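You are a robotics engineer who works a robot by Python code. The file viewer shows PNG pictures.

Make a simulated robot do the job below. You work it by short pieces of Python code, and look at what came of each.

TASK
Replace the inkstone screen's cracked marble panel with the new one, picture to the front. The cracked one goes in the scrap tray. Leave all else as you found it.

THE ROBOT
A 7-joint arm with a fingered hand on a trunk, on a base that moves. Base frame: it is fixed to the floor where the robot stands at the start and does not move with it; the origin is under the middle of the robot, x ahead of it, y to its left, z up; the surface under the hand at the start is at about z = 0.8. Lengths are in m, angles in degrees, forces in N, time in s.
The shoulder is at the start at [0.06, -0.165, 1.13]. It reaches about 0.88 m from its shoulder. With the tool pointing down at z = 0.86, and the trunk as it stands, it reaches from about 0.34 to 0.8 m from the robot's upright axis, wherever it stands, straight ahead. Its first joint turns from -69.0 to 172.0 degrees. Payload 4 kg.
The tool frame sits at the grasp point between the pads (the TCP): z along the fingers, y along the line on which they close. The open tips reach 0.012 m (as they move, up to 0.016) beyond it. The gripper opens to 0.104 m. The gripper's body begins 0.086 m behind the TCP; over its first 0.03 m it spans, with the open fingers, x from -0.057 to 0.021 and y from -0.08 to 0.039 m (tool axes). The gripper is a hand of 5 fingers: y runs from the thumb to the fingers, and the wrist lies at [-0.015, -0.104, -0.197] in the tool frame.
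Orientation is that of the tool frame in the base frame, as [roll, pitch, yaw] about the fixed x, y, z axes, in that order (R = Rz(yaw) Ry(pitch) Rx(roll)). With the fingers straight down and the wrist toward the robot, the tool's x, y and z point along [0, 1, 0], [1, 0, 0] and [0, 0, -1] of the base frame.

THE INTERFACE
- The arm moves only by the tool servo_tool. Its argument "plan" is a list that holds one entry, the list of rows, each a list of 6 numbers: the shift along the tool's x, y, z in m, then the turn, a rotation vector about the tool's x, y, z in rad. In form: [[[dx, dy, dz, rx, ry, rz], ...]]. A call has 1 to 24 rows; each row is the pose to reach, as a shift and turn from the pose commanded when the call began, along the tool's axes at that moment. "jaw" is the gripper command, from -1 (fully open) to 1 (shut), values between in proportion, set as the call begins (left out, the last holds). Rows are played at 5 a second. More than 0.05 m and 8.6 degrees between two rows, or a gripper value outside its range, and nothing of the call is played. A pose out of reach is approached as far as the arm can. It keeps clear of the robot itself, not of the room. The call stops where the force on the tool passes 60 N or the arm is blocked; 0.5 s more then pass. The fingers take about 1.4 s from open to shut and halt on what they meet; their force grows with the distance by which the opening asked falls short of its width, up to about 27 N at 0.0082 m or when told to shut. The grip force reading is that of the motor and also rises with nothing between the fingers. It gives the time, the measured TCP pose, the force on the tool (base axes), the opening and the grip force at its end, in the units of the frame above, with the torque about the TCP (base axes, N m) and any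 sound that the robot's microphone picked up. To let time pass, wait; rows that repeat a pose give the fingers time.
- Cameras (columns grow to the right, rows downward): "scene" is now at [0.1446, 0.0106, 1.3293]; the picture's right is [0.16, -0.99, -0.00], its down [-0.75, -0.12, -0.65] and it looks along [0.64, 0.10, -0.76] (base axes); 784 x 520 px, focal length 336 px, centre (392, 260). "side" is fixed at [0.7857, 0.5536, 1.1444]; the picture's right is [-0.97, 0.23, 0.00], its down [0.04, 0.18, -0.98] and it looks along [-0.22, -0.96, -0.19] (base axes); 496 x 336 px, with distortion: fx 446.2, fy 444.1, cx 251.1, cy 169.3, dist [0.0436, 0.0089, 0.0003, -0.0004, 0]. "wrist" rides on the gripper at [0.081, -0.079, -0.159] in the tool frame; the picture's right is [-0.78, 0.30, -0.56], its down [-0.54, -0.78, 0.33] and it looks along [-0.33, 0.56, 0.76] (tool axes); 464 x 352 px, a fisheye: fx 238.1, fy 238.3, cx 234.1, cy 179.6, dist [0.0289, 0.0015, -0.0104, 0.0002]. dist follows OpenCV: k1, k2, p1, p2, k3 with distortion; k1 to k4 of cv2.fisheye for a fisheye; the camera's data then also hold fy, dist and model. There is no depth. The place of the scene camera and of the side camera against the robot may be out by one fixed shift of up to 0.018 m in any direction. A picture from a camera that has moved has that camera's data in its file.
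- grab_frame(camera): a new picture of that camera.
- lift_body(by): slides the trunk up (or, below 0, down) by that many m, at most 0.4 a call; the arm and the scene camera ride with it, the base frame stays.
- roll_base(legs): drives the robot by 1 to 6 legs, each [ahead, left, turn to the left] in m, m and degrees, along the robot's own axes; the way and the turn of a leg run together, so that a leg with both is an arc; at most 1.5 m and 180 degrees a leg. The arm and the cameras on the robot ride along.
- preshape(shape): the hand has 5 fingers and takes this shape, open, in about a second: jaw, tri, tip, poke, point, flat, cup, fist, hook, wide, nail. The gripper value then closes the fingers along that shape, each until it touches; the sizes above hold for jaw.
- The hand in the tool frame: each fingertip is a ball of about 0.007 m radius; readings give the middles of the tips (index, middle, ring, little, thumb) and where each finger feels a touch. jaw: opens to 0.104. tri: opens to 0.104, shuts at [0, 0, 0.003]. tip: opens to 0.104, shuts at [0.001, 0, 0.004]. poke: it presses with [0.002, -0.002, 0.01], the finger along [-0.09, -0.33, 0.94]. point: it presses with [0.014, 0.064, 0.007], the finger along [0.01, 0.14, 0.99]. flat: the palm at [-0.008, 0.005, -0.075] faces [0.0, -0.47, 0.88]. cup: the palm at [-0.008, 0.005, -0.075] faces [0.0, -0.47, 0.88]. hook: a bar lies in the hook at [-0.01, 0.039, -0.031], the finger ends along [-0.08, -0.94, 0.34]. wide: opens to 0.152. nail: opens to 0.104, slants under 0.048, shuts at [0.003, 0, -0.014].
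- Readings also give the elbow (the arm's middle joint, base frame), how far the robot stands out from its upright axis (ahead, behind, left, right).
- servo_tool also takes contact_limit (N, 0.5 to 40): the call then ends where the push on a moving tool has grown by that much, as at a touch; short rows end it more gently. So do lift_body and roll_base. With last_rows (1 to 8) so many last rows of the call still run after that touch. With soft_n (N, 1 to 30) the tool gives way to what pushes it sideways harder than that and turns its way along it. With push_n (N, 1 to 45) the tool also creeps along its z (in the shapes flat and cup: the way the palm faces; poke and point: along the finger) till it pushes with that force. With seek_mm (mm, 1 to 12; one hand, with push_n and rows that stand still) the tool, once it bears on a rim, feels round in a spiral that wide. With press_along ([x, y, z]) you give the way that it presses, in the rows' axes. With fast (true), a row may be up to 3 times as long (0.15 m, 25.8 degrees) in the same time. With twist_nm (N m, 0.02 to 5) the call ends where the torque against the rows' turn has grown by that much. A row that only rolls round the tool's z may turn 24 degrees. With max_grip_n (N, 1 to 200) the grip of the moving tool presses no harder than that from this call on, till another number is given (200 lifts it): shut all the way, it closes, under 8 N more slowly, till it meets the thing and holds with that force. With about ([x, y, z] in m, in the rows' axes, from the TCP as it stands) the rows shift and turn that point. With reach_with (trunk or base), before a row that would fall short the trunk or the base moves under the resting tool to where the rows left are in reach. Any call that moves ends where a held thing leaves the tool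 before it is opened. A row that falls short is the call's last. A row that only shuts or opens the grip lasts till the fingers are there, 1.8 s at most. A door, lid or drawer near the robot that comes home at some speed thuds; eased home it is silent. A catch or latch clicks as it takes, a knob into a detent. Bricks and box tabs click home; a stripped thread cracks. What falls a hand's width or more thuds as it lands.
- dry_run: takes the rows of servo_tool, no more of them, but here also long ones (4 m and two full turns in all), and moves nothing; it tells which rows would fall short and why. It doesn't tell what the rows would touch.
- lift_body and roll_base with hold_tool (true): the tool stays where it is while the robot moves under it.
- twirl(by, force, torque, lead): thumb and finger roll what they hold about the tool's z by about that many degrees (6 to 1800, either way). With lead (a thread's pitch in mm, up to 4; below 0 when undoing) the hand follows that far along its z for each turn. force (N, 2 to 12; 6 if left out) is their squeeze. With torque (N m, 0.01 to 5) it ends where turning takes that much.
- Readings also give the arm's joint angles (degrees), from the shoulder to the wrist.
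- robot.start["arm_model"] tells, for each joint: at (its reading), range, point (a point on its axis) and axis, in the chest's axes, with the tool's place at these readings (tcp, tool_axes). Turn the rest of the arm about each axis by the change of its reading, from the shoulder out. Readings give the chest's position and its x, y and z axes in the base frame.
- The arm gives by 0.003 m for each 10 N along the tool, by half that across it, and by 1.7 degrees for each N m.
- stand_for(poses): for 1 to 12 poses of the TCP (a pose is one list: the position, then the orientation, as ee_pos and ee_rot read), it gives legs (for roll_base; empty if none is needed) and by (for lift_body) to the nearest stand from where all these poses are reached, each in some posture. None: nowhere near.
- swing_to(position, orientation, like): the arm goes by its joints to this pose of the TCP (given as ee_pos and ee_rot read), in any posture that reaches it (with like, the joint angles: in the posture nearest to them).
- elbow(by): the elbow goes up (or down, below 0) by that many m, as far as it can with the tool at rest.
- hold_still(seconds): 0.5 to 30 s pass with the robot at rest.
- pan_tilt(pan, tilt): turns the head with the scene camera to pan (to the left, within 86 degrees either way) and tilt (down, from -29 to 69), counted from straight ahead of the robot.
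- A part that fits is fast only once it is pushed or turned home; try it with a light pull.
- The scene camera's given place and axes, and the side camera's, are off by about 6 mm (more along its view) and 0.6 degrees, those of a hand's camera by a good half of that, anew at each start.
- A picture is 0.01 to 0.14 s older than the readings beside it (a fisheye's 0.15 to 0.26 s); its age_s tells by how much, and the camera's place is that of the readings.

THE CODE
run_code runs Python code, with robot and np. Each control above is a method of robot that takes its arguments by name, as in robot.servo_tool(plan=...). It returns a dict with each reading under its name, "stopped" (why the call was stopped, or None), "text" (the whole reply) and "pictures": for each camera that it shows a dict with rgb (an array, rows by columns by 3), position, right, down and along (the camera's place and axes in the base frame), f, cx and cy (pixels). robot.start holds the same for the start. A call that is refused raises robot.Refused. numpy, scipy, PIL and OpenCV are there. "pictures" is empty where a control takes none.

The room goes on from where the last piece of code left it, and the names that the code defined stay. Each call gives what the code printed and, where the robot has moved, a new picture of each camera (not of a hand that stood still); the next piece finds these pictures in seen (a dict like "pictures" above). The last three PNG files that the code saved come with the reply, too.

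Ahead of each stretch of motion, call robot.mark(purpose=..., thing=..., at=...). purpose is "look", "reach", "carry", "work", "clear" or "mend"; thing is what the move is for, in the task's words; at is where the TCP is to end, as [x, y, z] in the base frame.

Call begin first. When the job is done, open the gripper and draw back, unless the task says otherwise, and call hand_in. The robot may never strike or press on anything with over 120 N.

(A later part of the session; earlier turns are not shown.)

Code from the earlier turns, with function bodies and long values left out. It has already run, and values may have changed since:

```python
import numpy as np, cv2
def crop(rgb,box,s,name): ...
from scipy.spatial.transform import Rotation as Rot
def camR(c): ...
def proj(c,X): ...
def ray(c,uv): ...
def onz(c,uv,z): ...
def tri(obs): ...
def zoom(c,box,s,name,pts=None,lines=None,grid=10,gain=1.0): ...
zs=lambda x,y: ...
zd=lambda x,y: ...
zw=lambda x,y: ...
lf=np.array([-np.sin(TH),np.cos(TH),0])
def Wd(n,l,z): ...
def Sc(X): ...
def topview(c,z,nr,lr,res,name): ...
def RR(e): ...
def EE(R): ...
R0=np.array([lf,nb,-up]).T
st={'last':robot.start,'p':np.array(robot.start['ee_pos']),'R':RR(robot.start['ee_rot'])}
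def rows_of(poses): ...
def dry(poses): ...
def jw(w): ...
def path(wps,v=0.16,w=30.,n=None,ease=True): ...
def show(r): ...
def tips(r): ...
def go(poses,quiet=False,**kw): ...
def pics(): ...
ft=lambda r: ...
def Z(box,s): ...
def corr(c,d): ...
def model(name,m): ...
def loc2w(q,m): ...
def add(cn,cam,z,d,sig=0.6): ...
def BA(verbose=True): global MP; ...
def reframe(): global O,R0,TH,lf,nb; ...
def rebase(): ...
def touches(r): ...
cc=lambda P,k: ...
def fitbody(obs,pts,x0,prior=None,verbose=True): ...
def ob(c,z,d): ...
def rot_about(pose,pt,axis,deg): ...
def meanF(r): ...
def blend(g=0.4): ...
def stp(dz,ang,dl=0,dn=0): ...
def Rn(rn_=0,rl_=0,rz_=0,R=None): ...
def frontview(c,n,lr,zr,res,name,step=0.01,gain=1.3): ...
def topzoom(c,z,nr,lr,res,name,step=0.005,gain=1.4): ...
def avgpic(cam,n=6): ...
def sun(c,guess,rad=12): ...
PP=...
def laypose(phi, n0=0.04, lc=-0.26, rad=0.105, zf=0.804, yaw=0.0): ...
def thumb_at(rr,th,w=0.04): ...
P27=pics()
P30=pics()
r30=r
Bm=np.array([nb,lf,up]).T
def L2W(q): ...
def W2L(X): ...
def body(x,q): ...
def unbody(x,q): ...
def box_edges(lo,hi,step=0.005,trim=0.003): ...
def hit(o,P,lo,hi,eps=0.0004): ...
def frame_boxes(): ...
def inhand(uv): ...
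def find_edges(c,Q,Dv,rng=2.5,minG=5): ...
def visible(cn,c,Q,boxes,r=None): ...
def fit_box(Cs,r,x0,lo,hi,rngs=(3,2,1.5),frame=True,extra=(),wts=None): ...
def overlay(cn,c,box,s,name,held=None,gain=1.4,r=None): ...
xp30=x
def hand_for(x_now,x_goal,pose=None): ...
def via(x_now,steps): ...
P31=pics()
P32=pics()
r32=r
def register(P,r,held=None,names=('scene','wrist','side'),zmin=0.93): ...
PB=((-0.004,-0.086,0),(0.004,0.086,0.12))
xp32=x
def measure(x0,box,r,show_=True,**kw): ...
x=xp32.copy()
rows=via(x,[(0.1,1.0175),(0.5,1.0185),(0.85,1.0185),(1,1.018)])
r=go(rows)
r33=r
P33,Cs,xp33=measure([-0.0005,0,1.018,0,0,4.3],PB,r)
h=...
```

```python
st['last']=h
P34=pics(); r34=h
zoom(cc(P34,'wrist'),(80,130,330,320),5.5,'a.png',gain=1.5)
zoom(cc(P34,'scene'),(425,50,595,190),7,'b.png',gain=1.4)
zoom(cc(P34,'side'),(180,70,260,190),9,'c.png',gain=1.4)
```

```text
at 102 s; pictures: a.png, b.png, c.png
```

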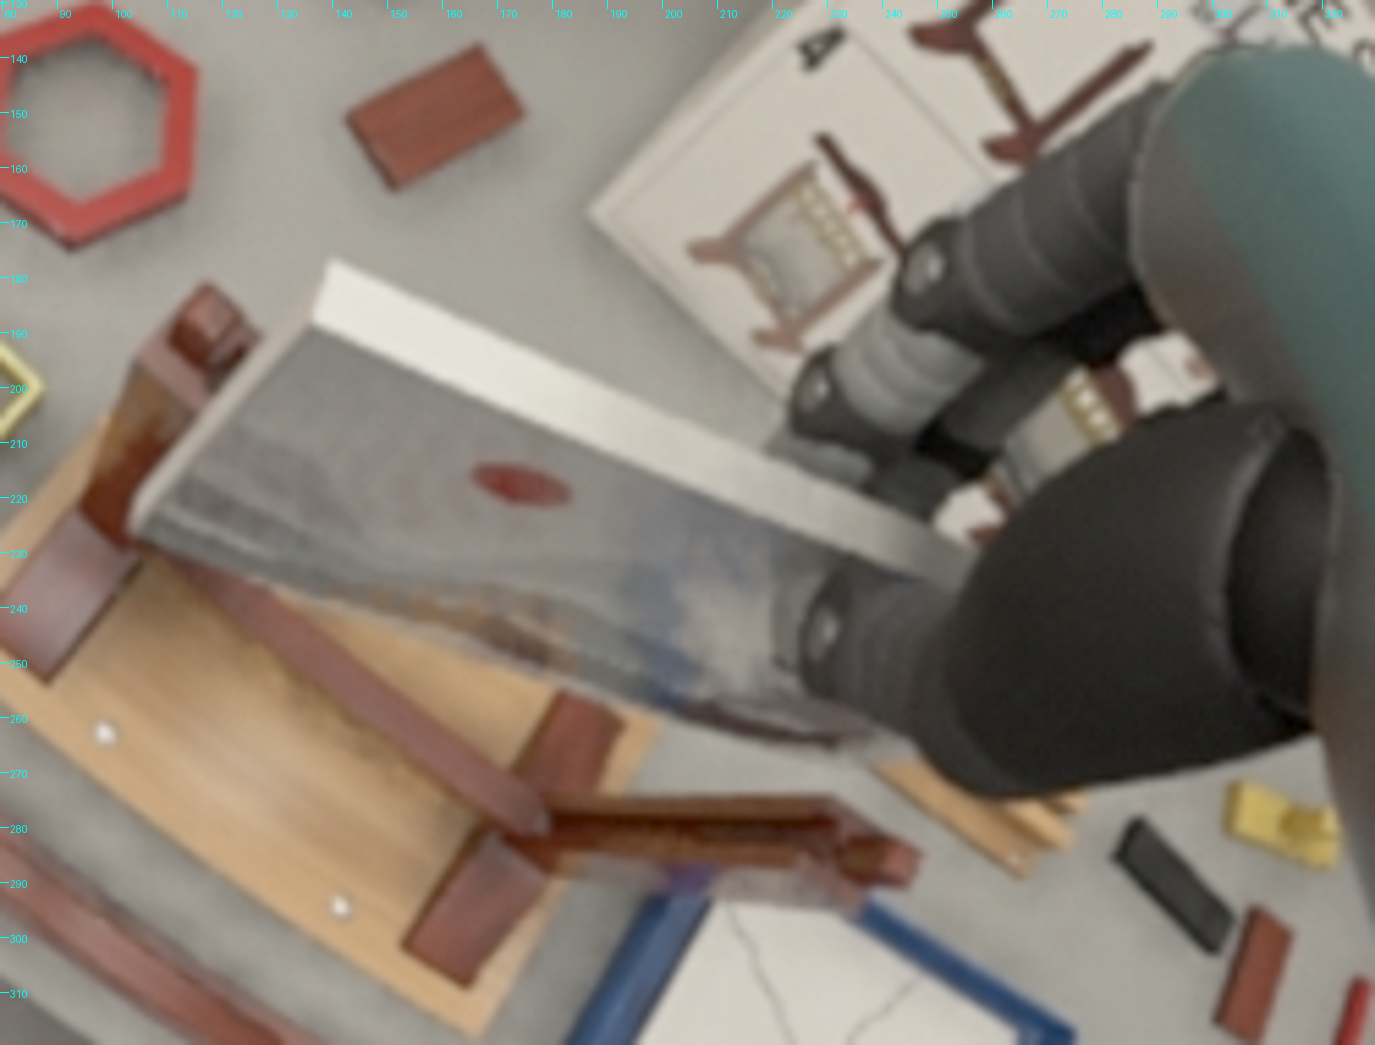

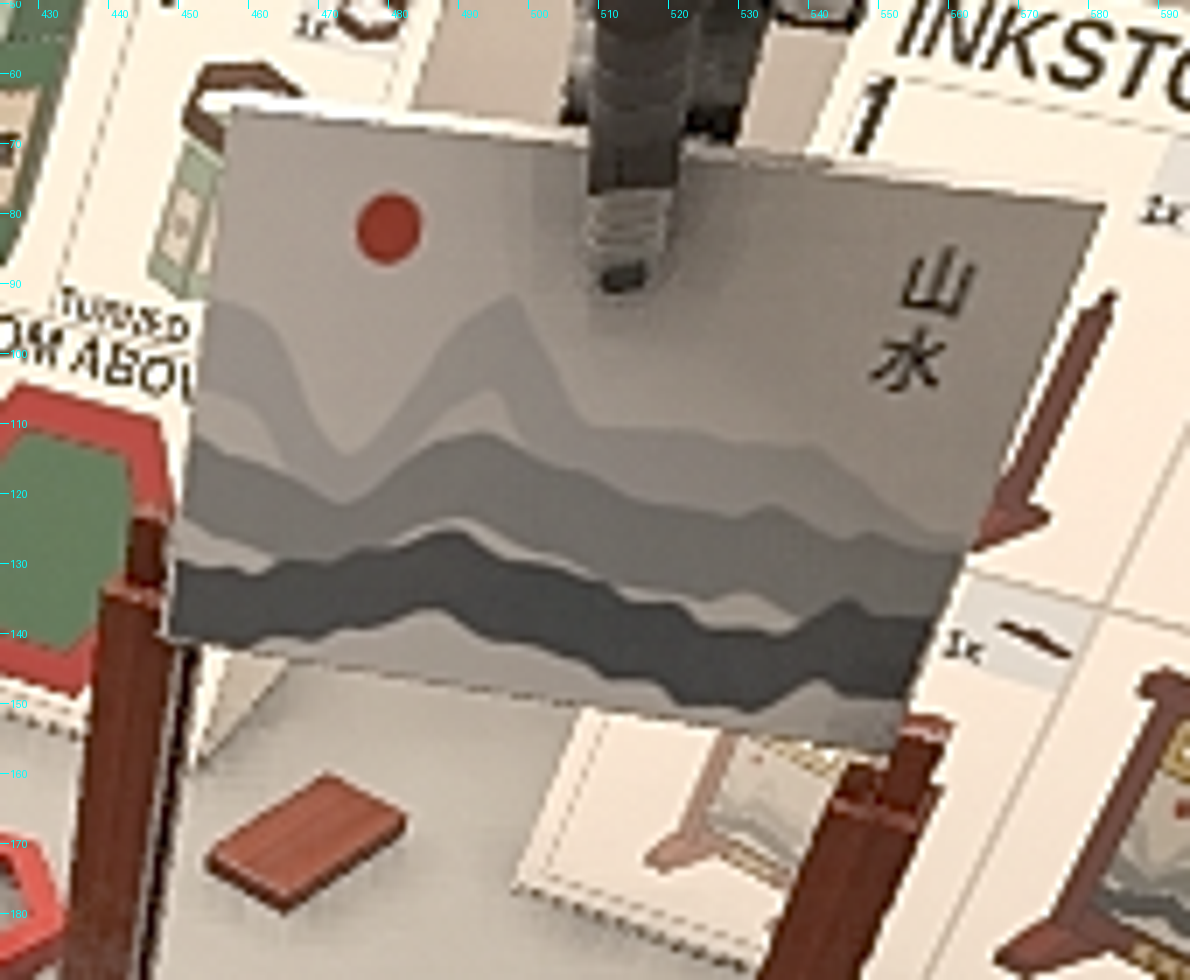

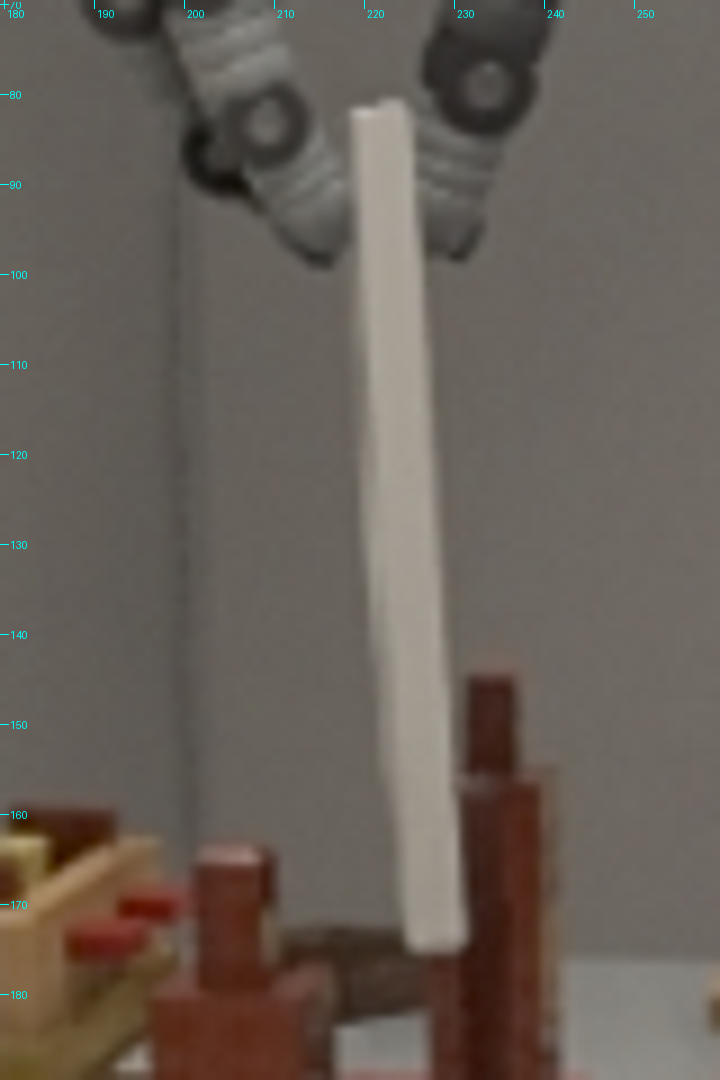

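```python
zs_=Z((425,50),7); zd_=Z((180,70),9); zw_=Z((80,130),5.5)
o=ob(cc(P34,'wrist'),zw_,{'FL':(311,320),'BL':(331,257),'FLb':(129,535)})
o+=ob(cc(P34,'scene'),zs_,{'FL':(228,108),'FLb':(160,637),'FR':(1106,204),'FRb':(893,754)})
o+=ob(cc(P34,'side'),zd_,{'BL':(352,108),'FL':(412,108),'BLb':(408,952),'FLb':(468,950)})
x,f=fitbody(o,PP,[0,0,1.016,0,0,15])
Cs=register(P34,r34,(x,PB)); x=fit_box(Cs,r34,x,*PB); xp34=x
print(body(x,[(0,0.086,0),(0,-0.086,0)]))
print(Sc(h['ee_pos']),Sc(st['p']),h['joint angles'])
# panel in the tool frame, through time
def inhand_pose(x,r):
    Rp=Bm@Rot.from_rotvec(x[3:6],degrees=True).as_matrix(); Rt=RR(r['ee_rot']); top=L2W(body(x,(0,0,0.12)))[0]
    return np.round(Rt.T@(top-np.array(r['ee_pos'])),4),np.round(Rot.from_matrix((Rt@R0.T@Bm).T@Rp).as_rotvec(degrees=True),1)
for x_,r_ in ((xp30,r30),(xp32,r32),(xp33,r33),(xp34,r34)): print(inhand_pose(x_,r_))
```

```text
pose [-0.0039 -0.003   1.0178  0.0955  0.281  16.0736] sd [0.0009 0.0007 0.0004 0.2458 0.3479 0.6297]
[[0.0, -1.1], [1.3, -0.3], [6.9, -5.7], [-1.0, 0.8], [-1.3, 1.3], [1.3, 0.1], [-0.3, -0.3], [5.3, -0.1], [5.1, -0.2], [1.2, 0.5], [0.7, 0.5]]
pose [-0.0043 -0.0035  1.0173 -0.1247  1.2898 14.4138] n [158, 88, 92] med err 0.3035053725148335
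[[-0.0257  0.0798  1.0174]
 [ 0.0171 -0.0868  1.0173]]
[0.0015 0.0016 1.126 ] [0.002  0.0024 1.1255] [102.5, 23.1, -74.9, 72.4, 60.8, -94.8, 55.7]
(array([-0.0032, -0.0012, -0.0129]), array([ 1.9,  1.2, -4.2]))
(array([-0.0028, -0.003 , -0.0125]), array([  1.8,   0.4, -10.2]))
(array([-0.0016, -0.0033, -0.0124]), array([ 1.8, -0.4, -5.7]))
(array([-0.0043, -0.0038, -0.0112]), array([1.9, 1.8, 4.5]))
at 102 s; pictures: none, as the robot has not moved
```

```python
x=np.array([-0.003,-0.0035,1.0173,0,0.3,14.5])
rows=via(x,[(0.1,1.020),(0.35,1.022),(0.65,1.022),(0.9,1.0215),(1,1.021)])
# sideways share first, so the right end clears its tenon
rows=[(p+lf*0.0035*(1-u)*min(1,u*4),R) for (p,R),u in zip(rows,(0.1,0.35,0.65,0.9,1))]
robot.mark(purpose='mend',thing='new marble panel',at=list(map(float,rows[-1][0])))
r=go(rows); r35=r; print(r['fingertips'])
P35=pics(); print(sun(P35['wrist'],(175,208),14),{k:v['age_s'] for k,v in P35.items()})
zoom(cc(P35,'wrist'),(80,130,330,320),5.5,'a.png',gain=1.5)
zoom(cc(P35,'scene'),(425,50,595,190),7,'b.png',gain=1.4)
zoom(cc(P35,'side'),(180,70,260,190),9,'c.png',gain=1.4)
```

```text
t 103.4 stop None | nlz [0.0059 0.0045 1.1283] cmd [0.0057 0.0045 1.1292] | rot vs R0 (n,l,z) [-2.02 -0.52 -4.35]
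   F nlz [ 0.42  0.29 -3.6 ] T [-0.008  0.018  0.01 ] w 0.0 gf 16.2
    {'touch': [[0.0069, 0.0014, 0.0029], [-0.0055, 0.0027, 0.0034], None, None, [-0.0012, -0.0062, 0.0037]], 'joint angles': [103.8, 18.2, -76.5, 66.8, 57.2, -101.5, 66.6], "joints allow a turn about the tool's z of": [50.0, -110.0]}
[[0.0084, 0.0061, 0.0028], [-0.0062, 0.007, 0.0045], [-0.0246, -0.0038, -0.0658], [-0.0368, -0.006, -0.0703], [-0.0014, -0.0114, 0.0033]]
[172.1537 214.9621] {'scene': 0.023, 'wrist': 0.177, 'side': 0.102}
at 103 s; pictures: scene, wrist, side, a.png, b.png, c.png
```

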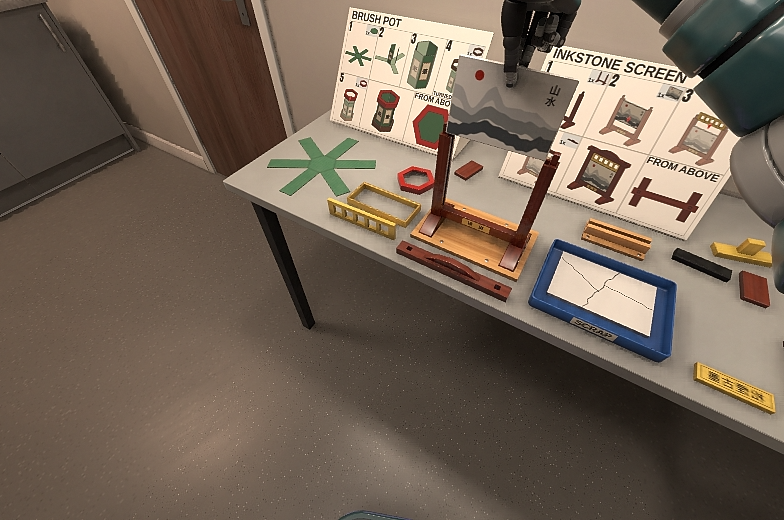

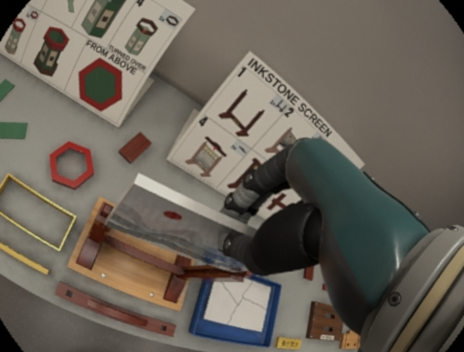

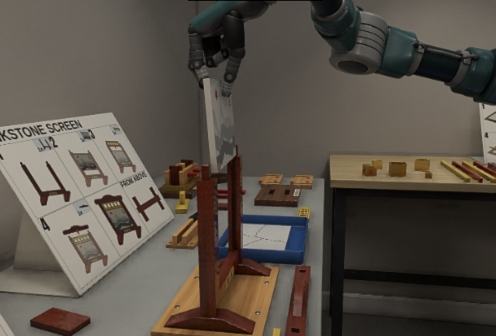

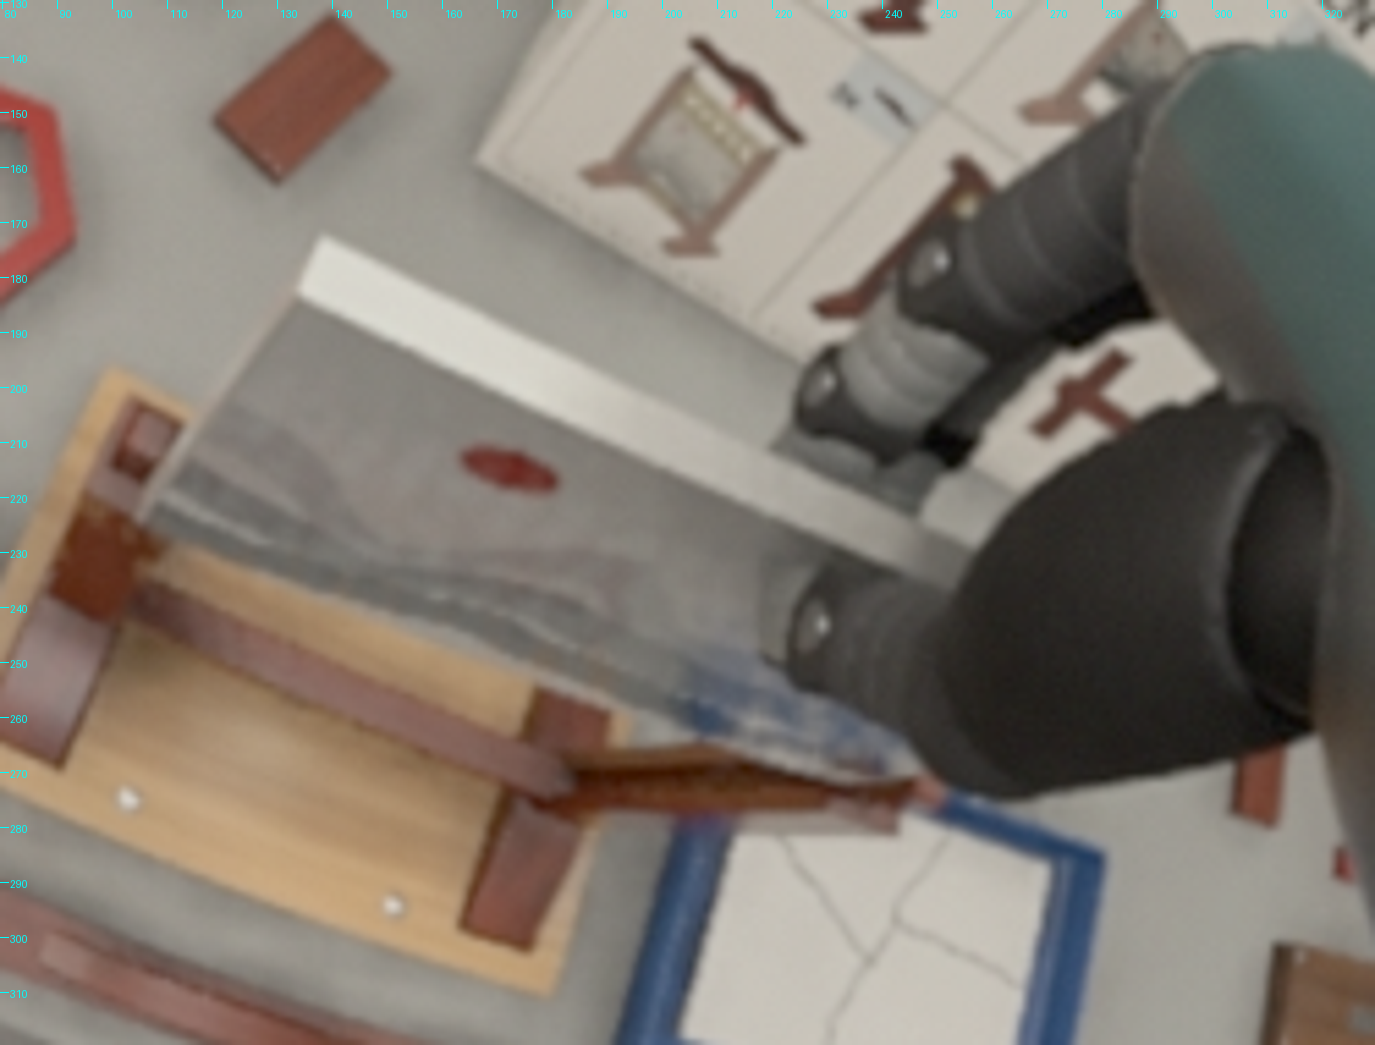

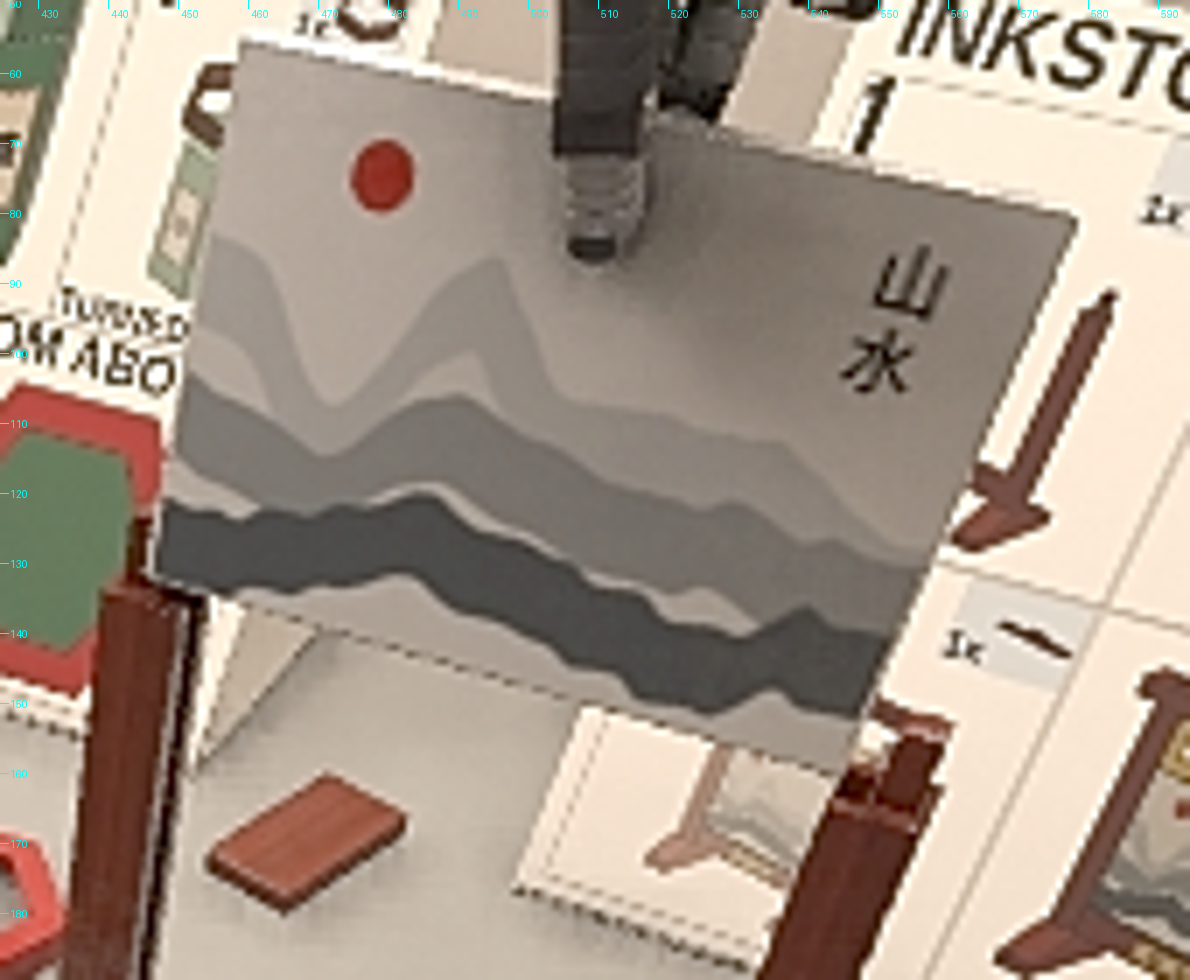

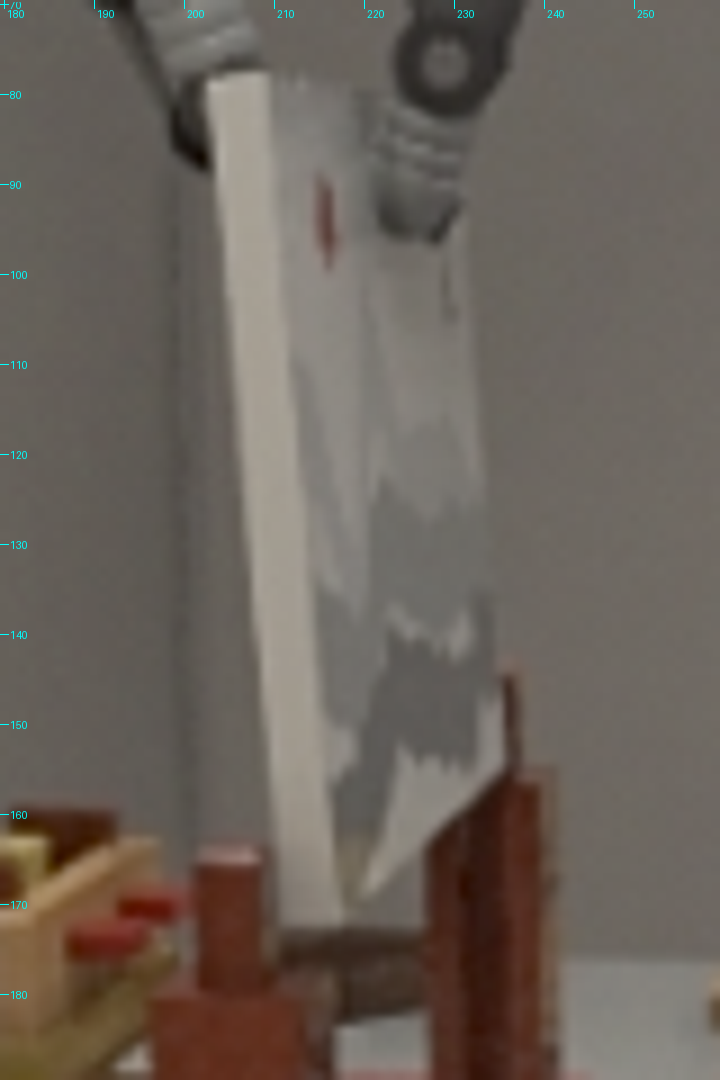

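```python
zs_=Z((425,50),7); zd_=Z((180,70),9); zw_=Z((80,130),5.5)
o=ob(cc(P35,'wrist'),zw_,{'FL':(298,291),'BL':(321,233),'FLb':(135,523)})
o+=ob(cc(P35,'scene'),zs_,{'FL':(238,42),'FLb':(148,580),'FR':(1078,220),'FRb':(835,775)})
o+=ob(cc(P35,'side'),zd_,{'BL':(206,76),'FL':(267,72),'BLb':(280,926),'FLb':(341,925),'FRb':(507,767)})
x,f=fitbody(o,PP,[0,0,1.016,0,0,5])
Cs=register(P35,r35,(x,PB)); x=fit_box(Cs,r35,x,*PB); xp35=x
print(body(x,[(0,0.086,0),(0,-0.086,0)])); print(inhand_pose(x,r35))
overlay('wrist',Cs['wrist'],(80,130,330,320),5.5,'a.png',(x,PB),r=r35)
```

```text
pose [-0.0053  0.0059  1.0212  1.2445  4.0054  3.2118] sd [0.0004 0.0004 0.0003 0.1703 0.2473 0.2972]
[[0.1, 0.6], [0.4, 0.6], [-0.8, 0.5], [-1.3, -0.9], [-1.5, -0.2], [0.3, -0.5], [0.7, 0.8], [-0.7, -0.3], [-1.0, -0.4], [-0.4, 1.0], [-1.0, 0.8], [-0.0, -0.4]]
pose [-0.0044  0.0046  1.0202  1.3379  3.7772  3.531 ] n [180, 117, 142] med err 0.18878626032258705
[[-0.0097  0.0904  1.0224]
 [ 0.0008 -0.0812  1.018 ]]
(array([-0.003 , -0.0021, -0.0115]), array([3.2, 4.3, 7.9]))
at 103 s; pictures: a.png
```

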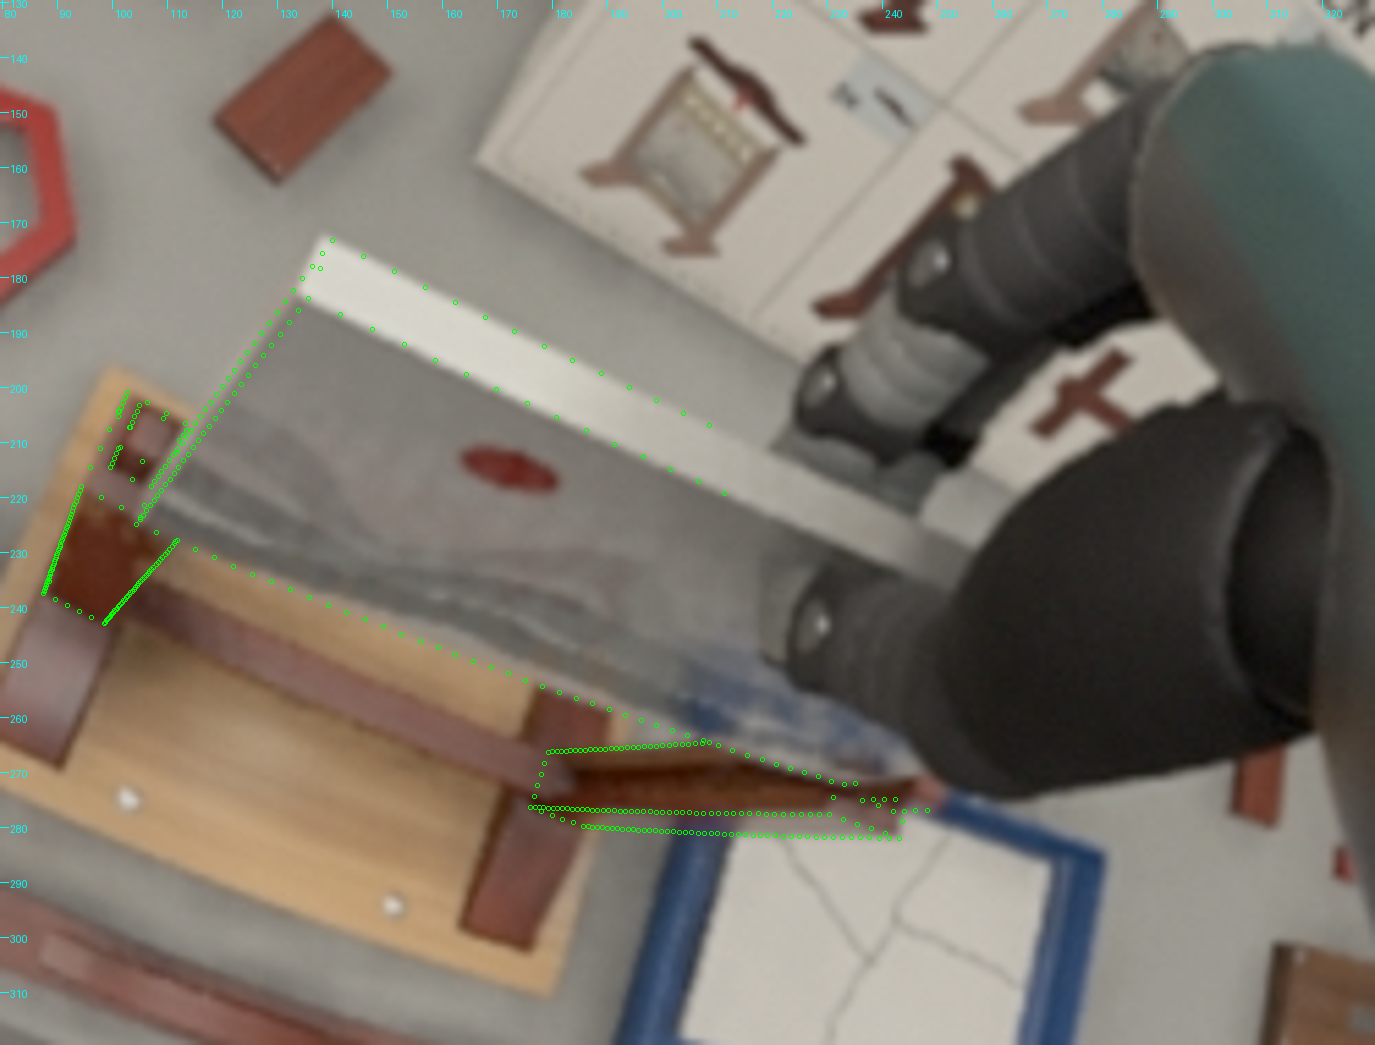

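```python
p1,R1=Wd(0.0022,0.003,1.1292)+(st['p']-np.array(r35['ee_pos']))*0.5,Rn(-3.2,-1.5,-5.3)
robot.mark(purpose='mend',thing='new marble panel',at=list(map(float,p1)))
rows=path([(p1,R1)],n=4)+[(p1,R1)]*3
r=go(rows,max_grip_n=12); r36=r; print(r['fingertips'],meanF(r))
P36=pics(); print(sun(P36['wrist'],(175,208),14))
zoom(cc(P36,'wrist'),(80,130,330,320),5.5,'a.png',gain=1.5)
zoom(cc(P36,'scene'),(425,50,595,190),7,'b.png',gain=1.4)
zoom(cc(P36,'side'),(180,70,260,190),9,'c.png',gain=1.4)
```

```text
t 105.1 stop None | nlz [0.0024 0.0028 1.1295] cmd [0.0021 0.003  1.1296] | rot vs R0 (n,l,z) [-3.46 -1.14 -5.32]
   F nlz [-0.96  0.46 -5.  ] T [-0.001  0.054  0.03 ] w 0.0 gf 12.3
    {'mean force': [-0.9, 0.26, -4.14], 'touch': [[0.0083, 0.0024, 0.0029], [-0.0071, 0.0022, 0.0037], None, None, [0.0033, -0.0058, 0.0053]], 'joint angles': [104.1, 17.8, -77.1, 67.3, 56.6, -103.0, 67.3], "joints allow a turn about the tool's z of": [50.0, -110.0]}
[[0.0077, 0.0067, 0.0036], [-0.0067, 0.0068, 0.0049], [-0.0246, -0.0038, -0.0658], [-0.0368, -0.006, -0.0703], [0.0035, -0.0102, 0.004]] [-0.93 -0.11 -4.14]
[169.1744 205.8148]
at 105 s; pictures: scene, wrist, side, a.png, b.png, c.png
```

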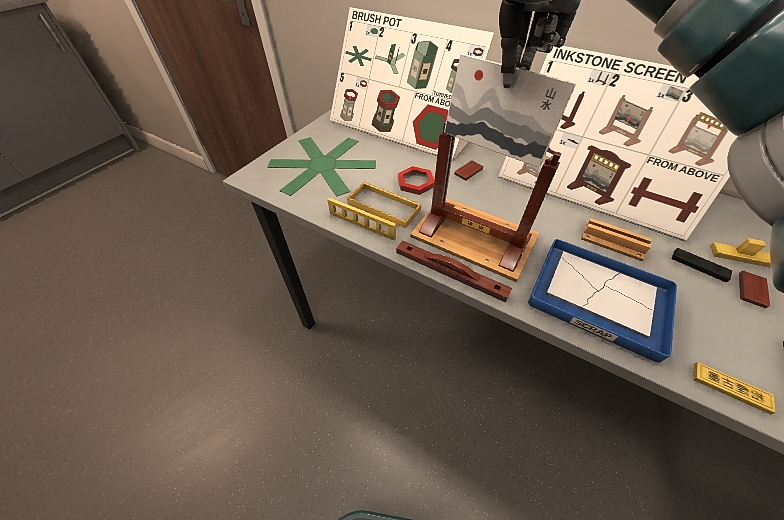

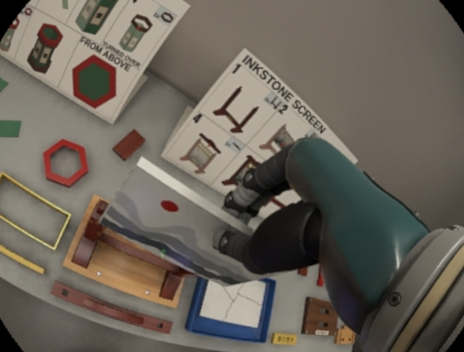

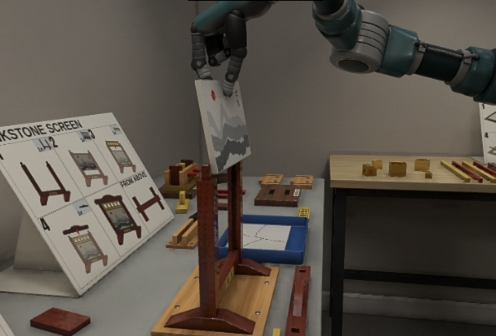

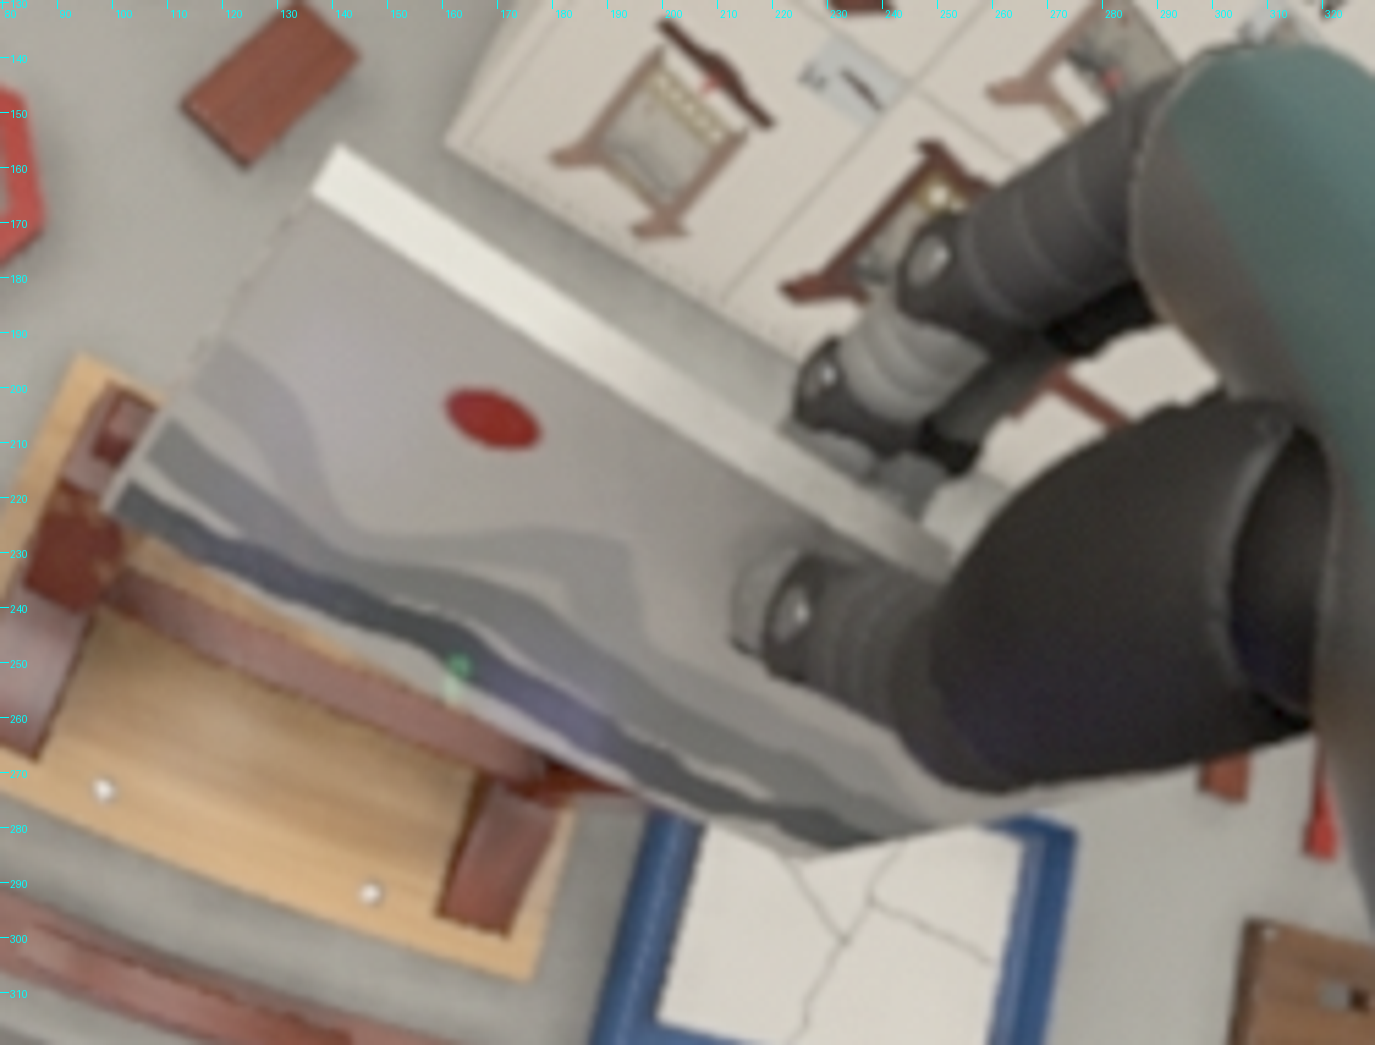

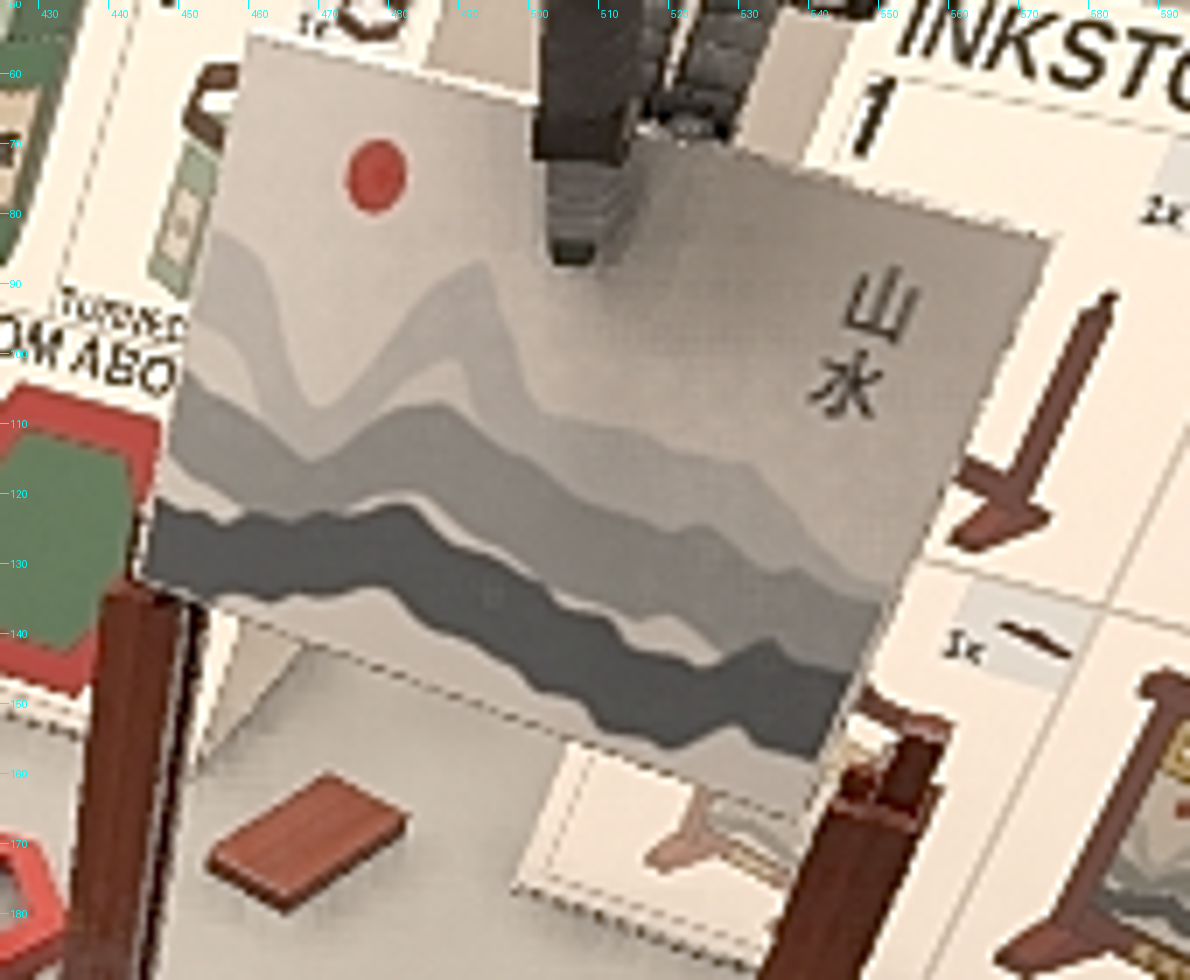

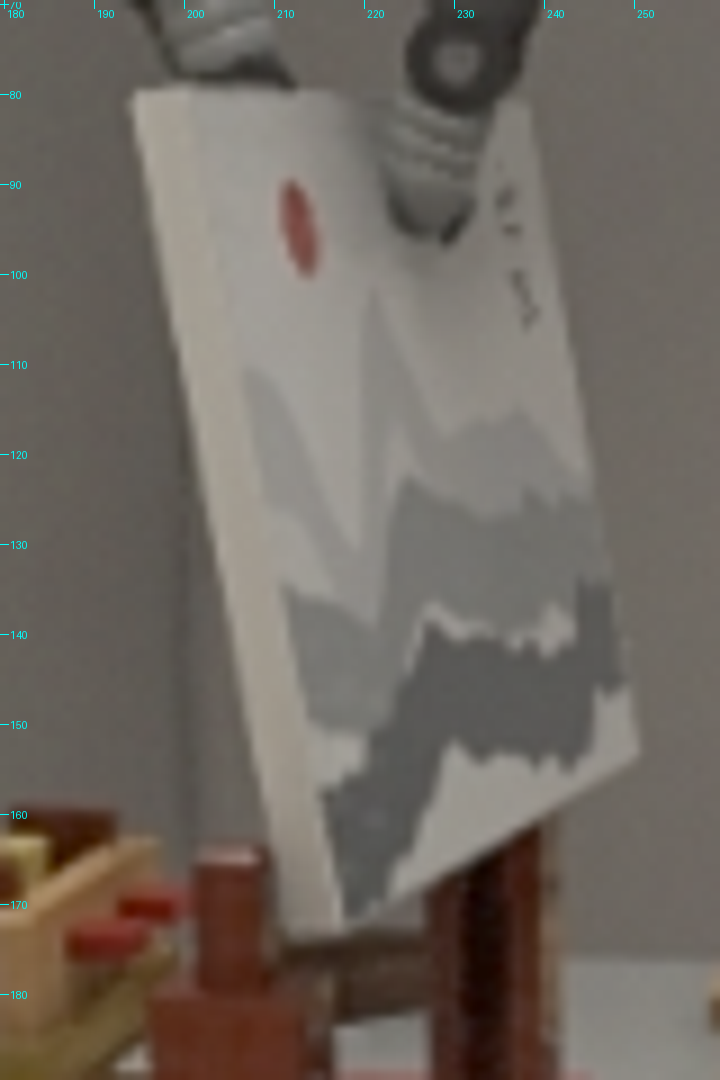

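```python
zs_=Z((425,50),7); zd_=Z((180,70),9); zw_=Z((80,130),5.5)
o=ob(cc(P36,'wrist'),zw_,{'FL':(310,190),'BL':(338,143),'FLb':(100,510),'FRb':(805,860)})
o+=ob(cc(P36,'scene'),zs_,{'FL':(248,32),'FLb':(135,575),'FR':(1057,240),'FRb':(803,820)})
o+=ob(cc(P36,'side'),zd_,{'BL':(130,98),'FL':(190,90),'BLb':(285,940),'FLb':(343,932),'FRb':(640,755)})
x,f=fitbody(o,PP,[0,0,1.016,0,5,-5])
Cs=register(P36,r36,(x,PB)); x=fit_box(Cs,r36,x,*PB); xp36=x
print(body(x,[(0,0.086,0),(0,-0.086,0),(0.004,0.086,0.012)])); print(inhand_pose(x,r36))
overlay('wrist',Cs['wrist'],(80,130,330,320),5.5,'a.png',(x,PB),r=r36)
```

```text
pose [-0.0182  0.0078  1.0217  0.7548  9.5586 -4.1955] sd [0.0003 0.0003 0.0003 0.1404 0.2228 0.2313]
[[0.4, 0.2], [0.4, 0.4], [0.2, -0.1], [-0.1, 0.4], [-1.5, -0.4], [-1.2, 0.9], [-0.4, -1.0], [0.0, 0.3], [-0.0, -0.5], [-0.6, -0.8], [0.2, 0.7], [-0.3, 0.8], [-0.7, 0.1]]
pose [-0.0178  0.0071  1.021   0.9352  9.5621 -4.4549] n [183, 137, 143] med err 0.26969105324203935
[[-0.011   0.0928  1.0218]
 [-0.0245 -0.0786  1.0201]
 [-0.0051  0.0923  1.033 ]]
(array([ 0.001 , -0.0003, -0.0099]), array([ 3.9, 10.9,  1.1]))
at 105 s; pictures: a.png
```

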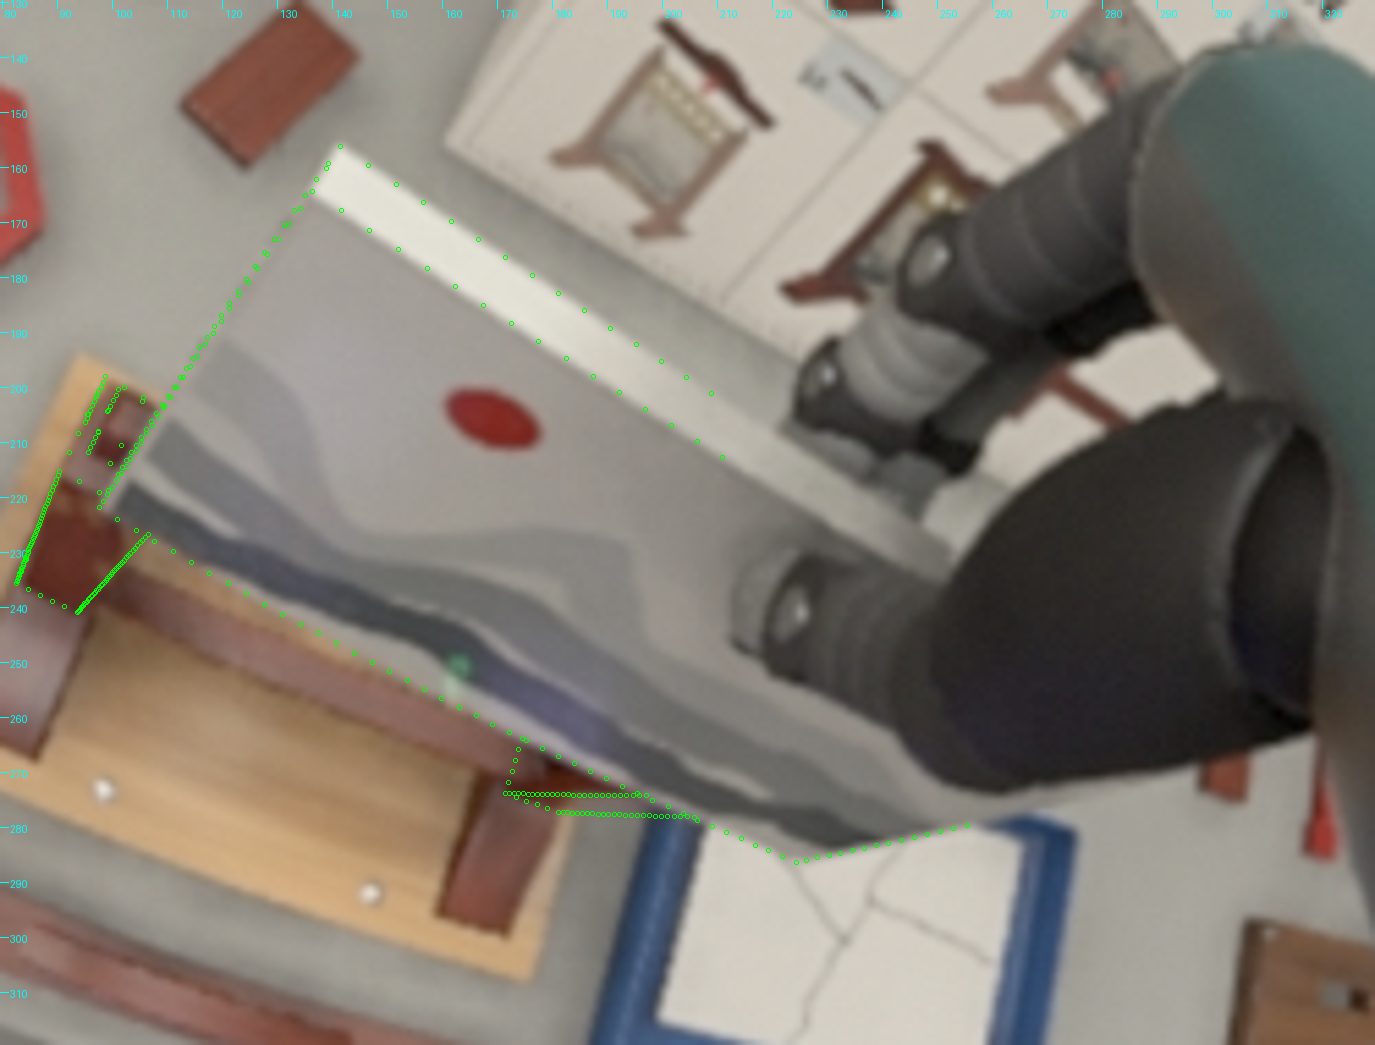

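```python
dl=st['p']-np.array(r36['ee_pos'])
p1,R1=Wd(-0.003,-0.0005,1.1315)+dl*0.5,Rn(-3.9,-1.5,5)
robot.mark(purpose='mend',thing='new marble panel',at=list(map(float,p1)))
rows=path([(Wd(-0.002,0.002,1.131),Rn(-3.6,-1.4,1.5)),(p1,R1)],n=7)+[(p1,R1)]*3
r=go(rows); r37=r; print(r['fingertips'],meanF(r))
P37=pics(); print(sun(P37['wrist'],(175,208),14))
zoom(cc(P37,'wrist'),(80,130,330,320),5.5,'a.png',gain=1.5)
zoom(cc(P37,'scene'),(425,50,595,190),7,'b.png',gain=1.4)
zoom(cc(P37,'side'),(180,70,260,190),9,'c.png',gain=1.4)
```

```text
t 107.2 stop None | nlz [-0.005  -0.0021  1.1296] cmd [-0.0032 -0.0004  1.1316] | rot vs R0 (n,l,z) [-3.84 -1.65  4.59]
   F nlz [-0.66  0.27 -4.4 ] T [ 0.008 -0.018  0.01 ] w 0.0004 gf 12.0
    {'mean force': [-0.22, -0.38, -4.4], 'touch': [[0.0091, 0.002, 0.0029], [-0.0071, 0.0013, 0.0034], None, None, [0.0002, -0.0067, 0.0037]], 'joint angles': [103.3, 21.4, -75.4, 72.4, 58.2, -99.4, 60.1], "joints allow a turn about the tool's z of": [70.0, -100.0]}
[[0.0088, 0.0067, 0.0027], [-0.0078, 0.0053, 0.0025], [-0.0246, -0.0038, -0.0658], [-0.0368, -0.006, -0.0703], [0.0008, -0.0121, 0.0039]] [-0.05 -0.44 -4.4 ]
[173.9931 199.8094]
at 107 s; pictures: scene, wrist, side, a.png, b.png, c.png
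```

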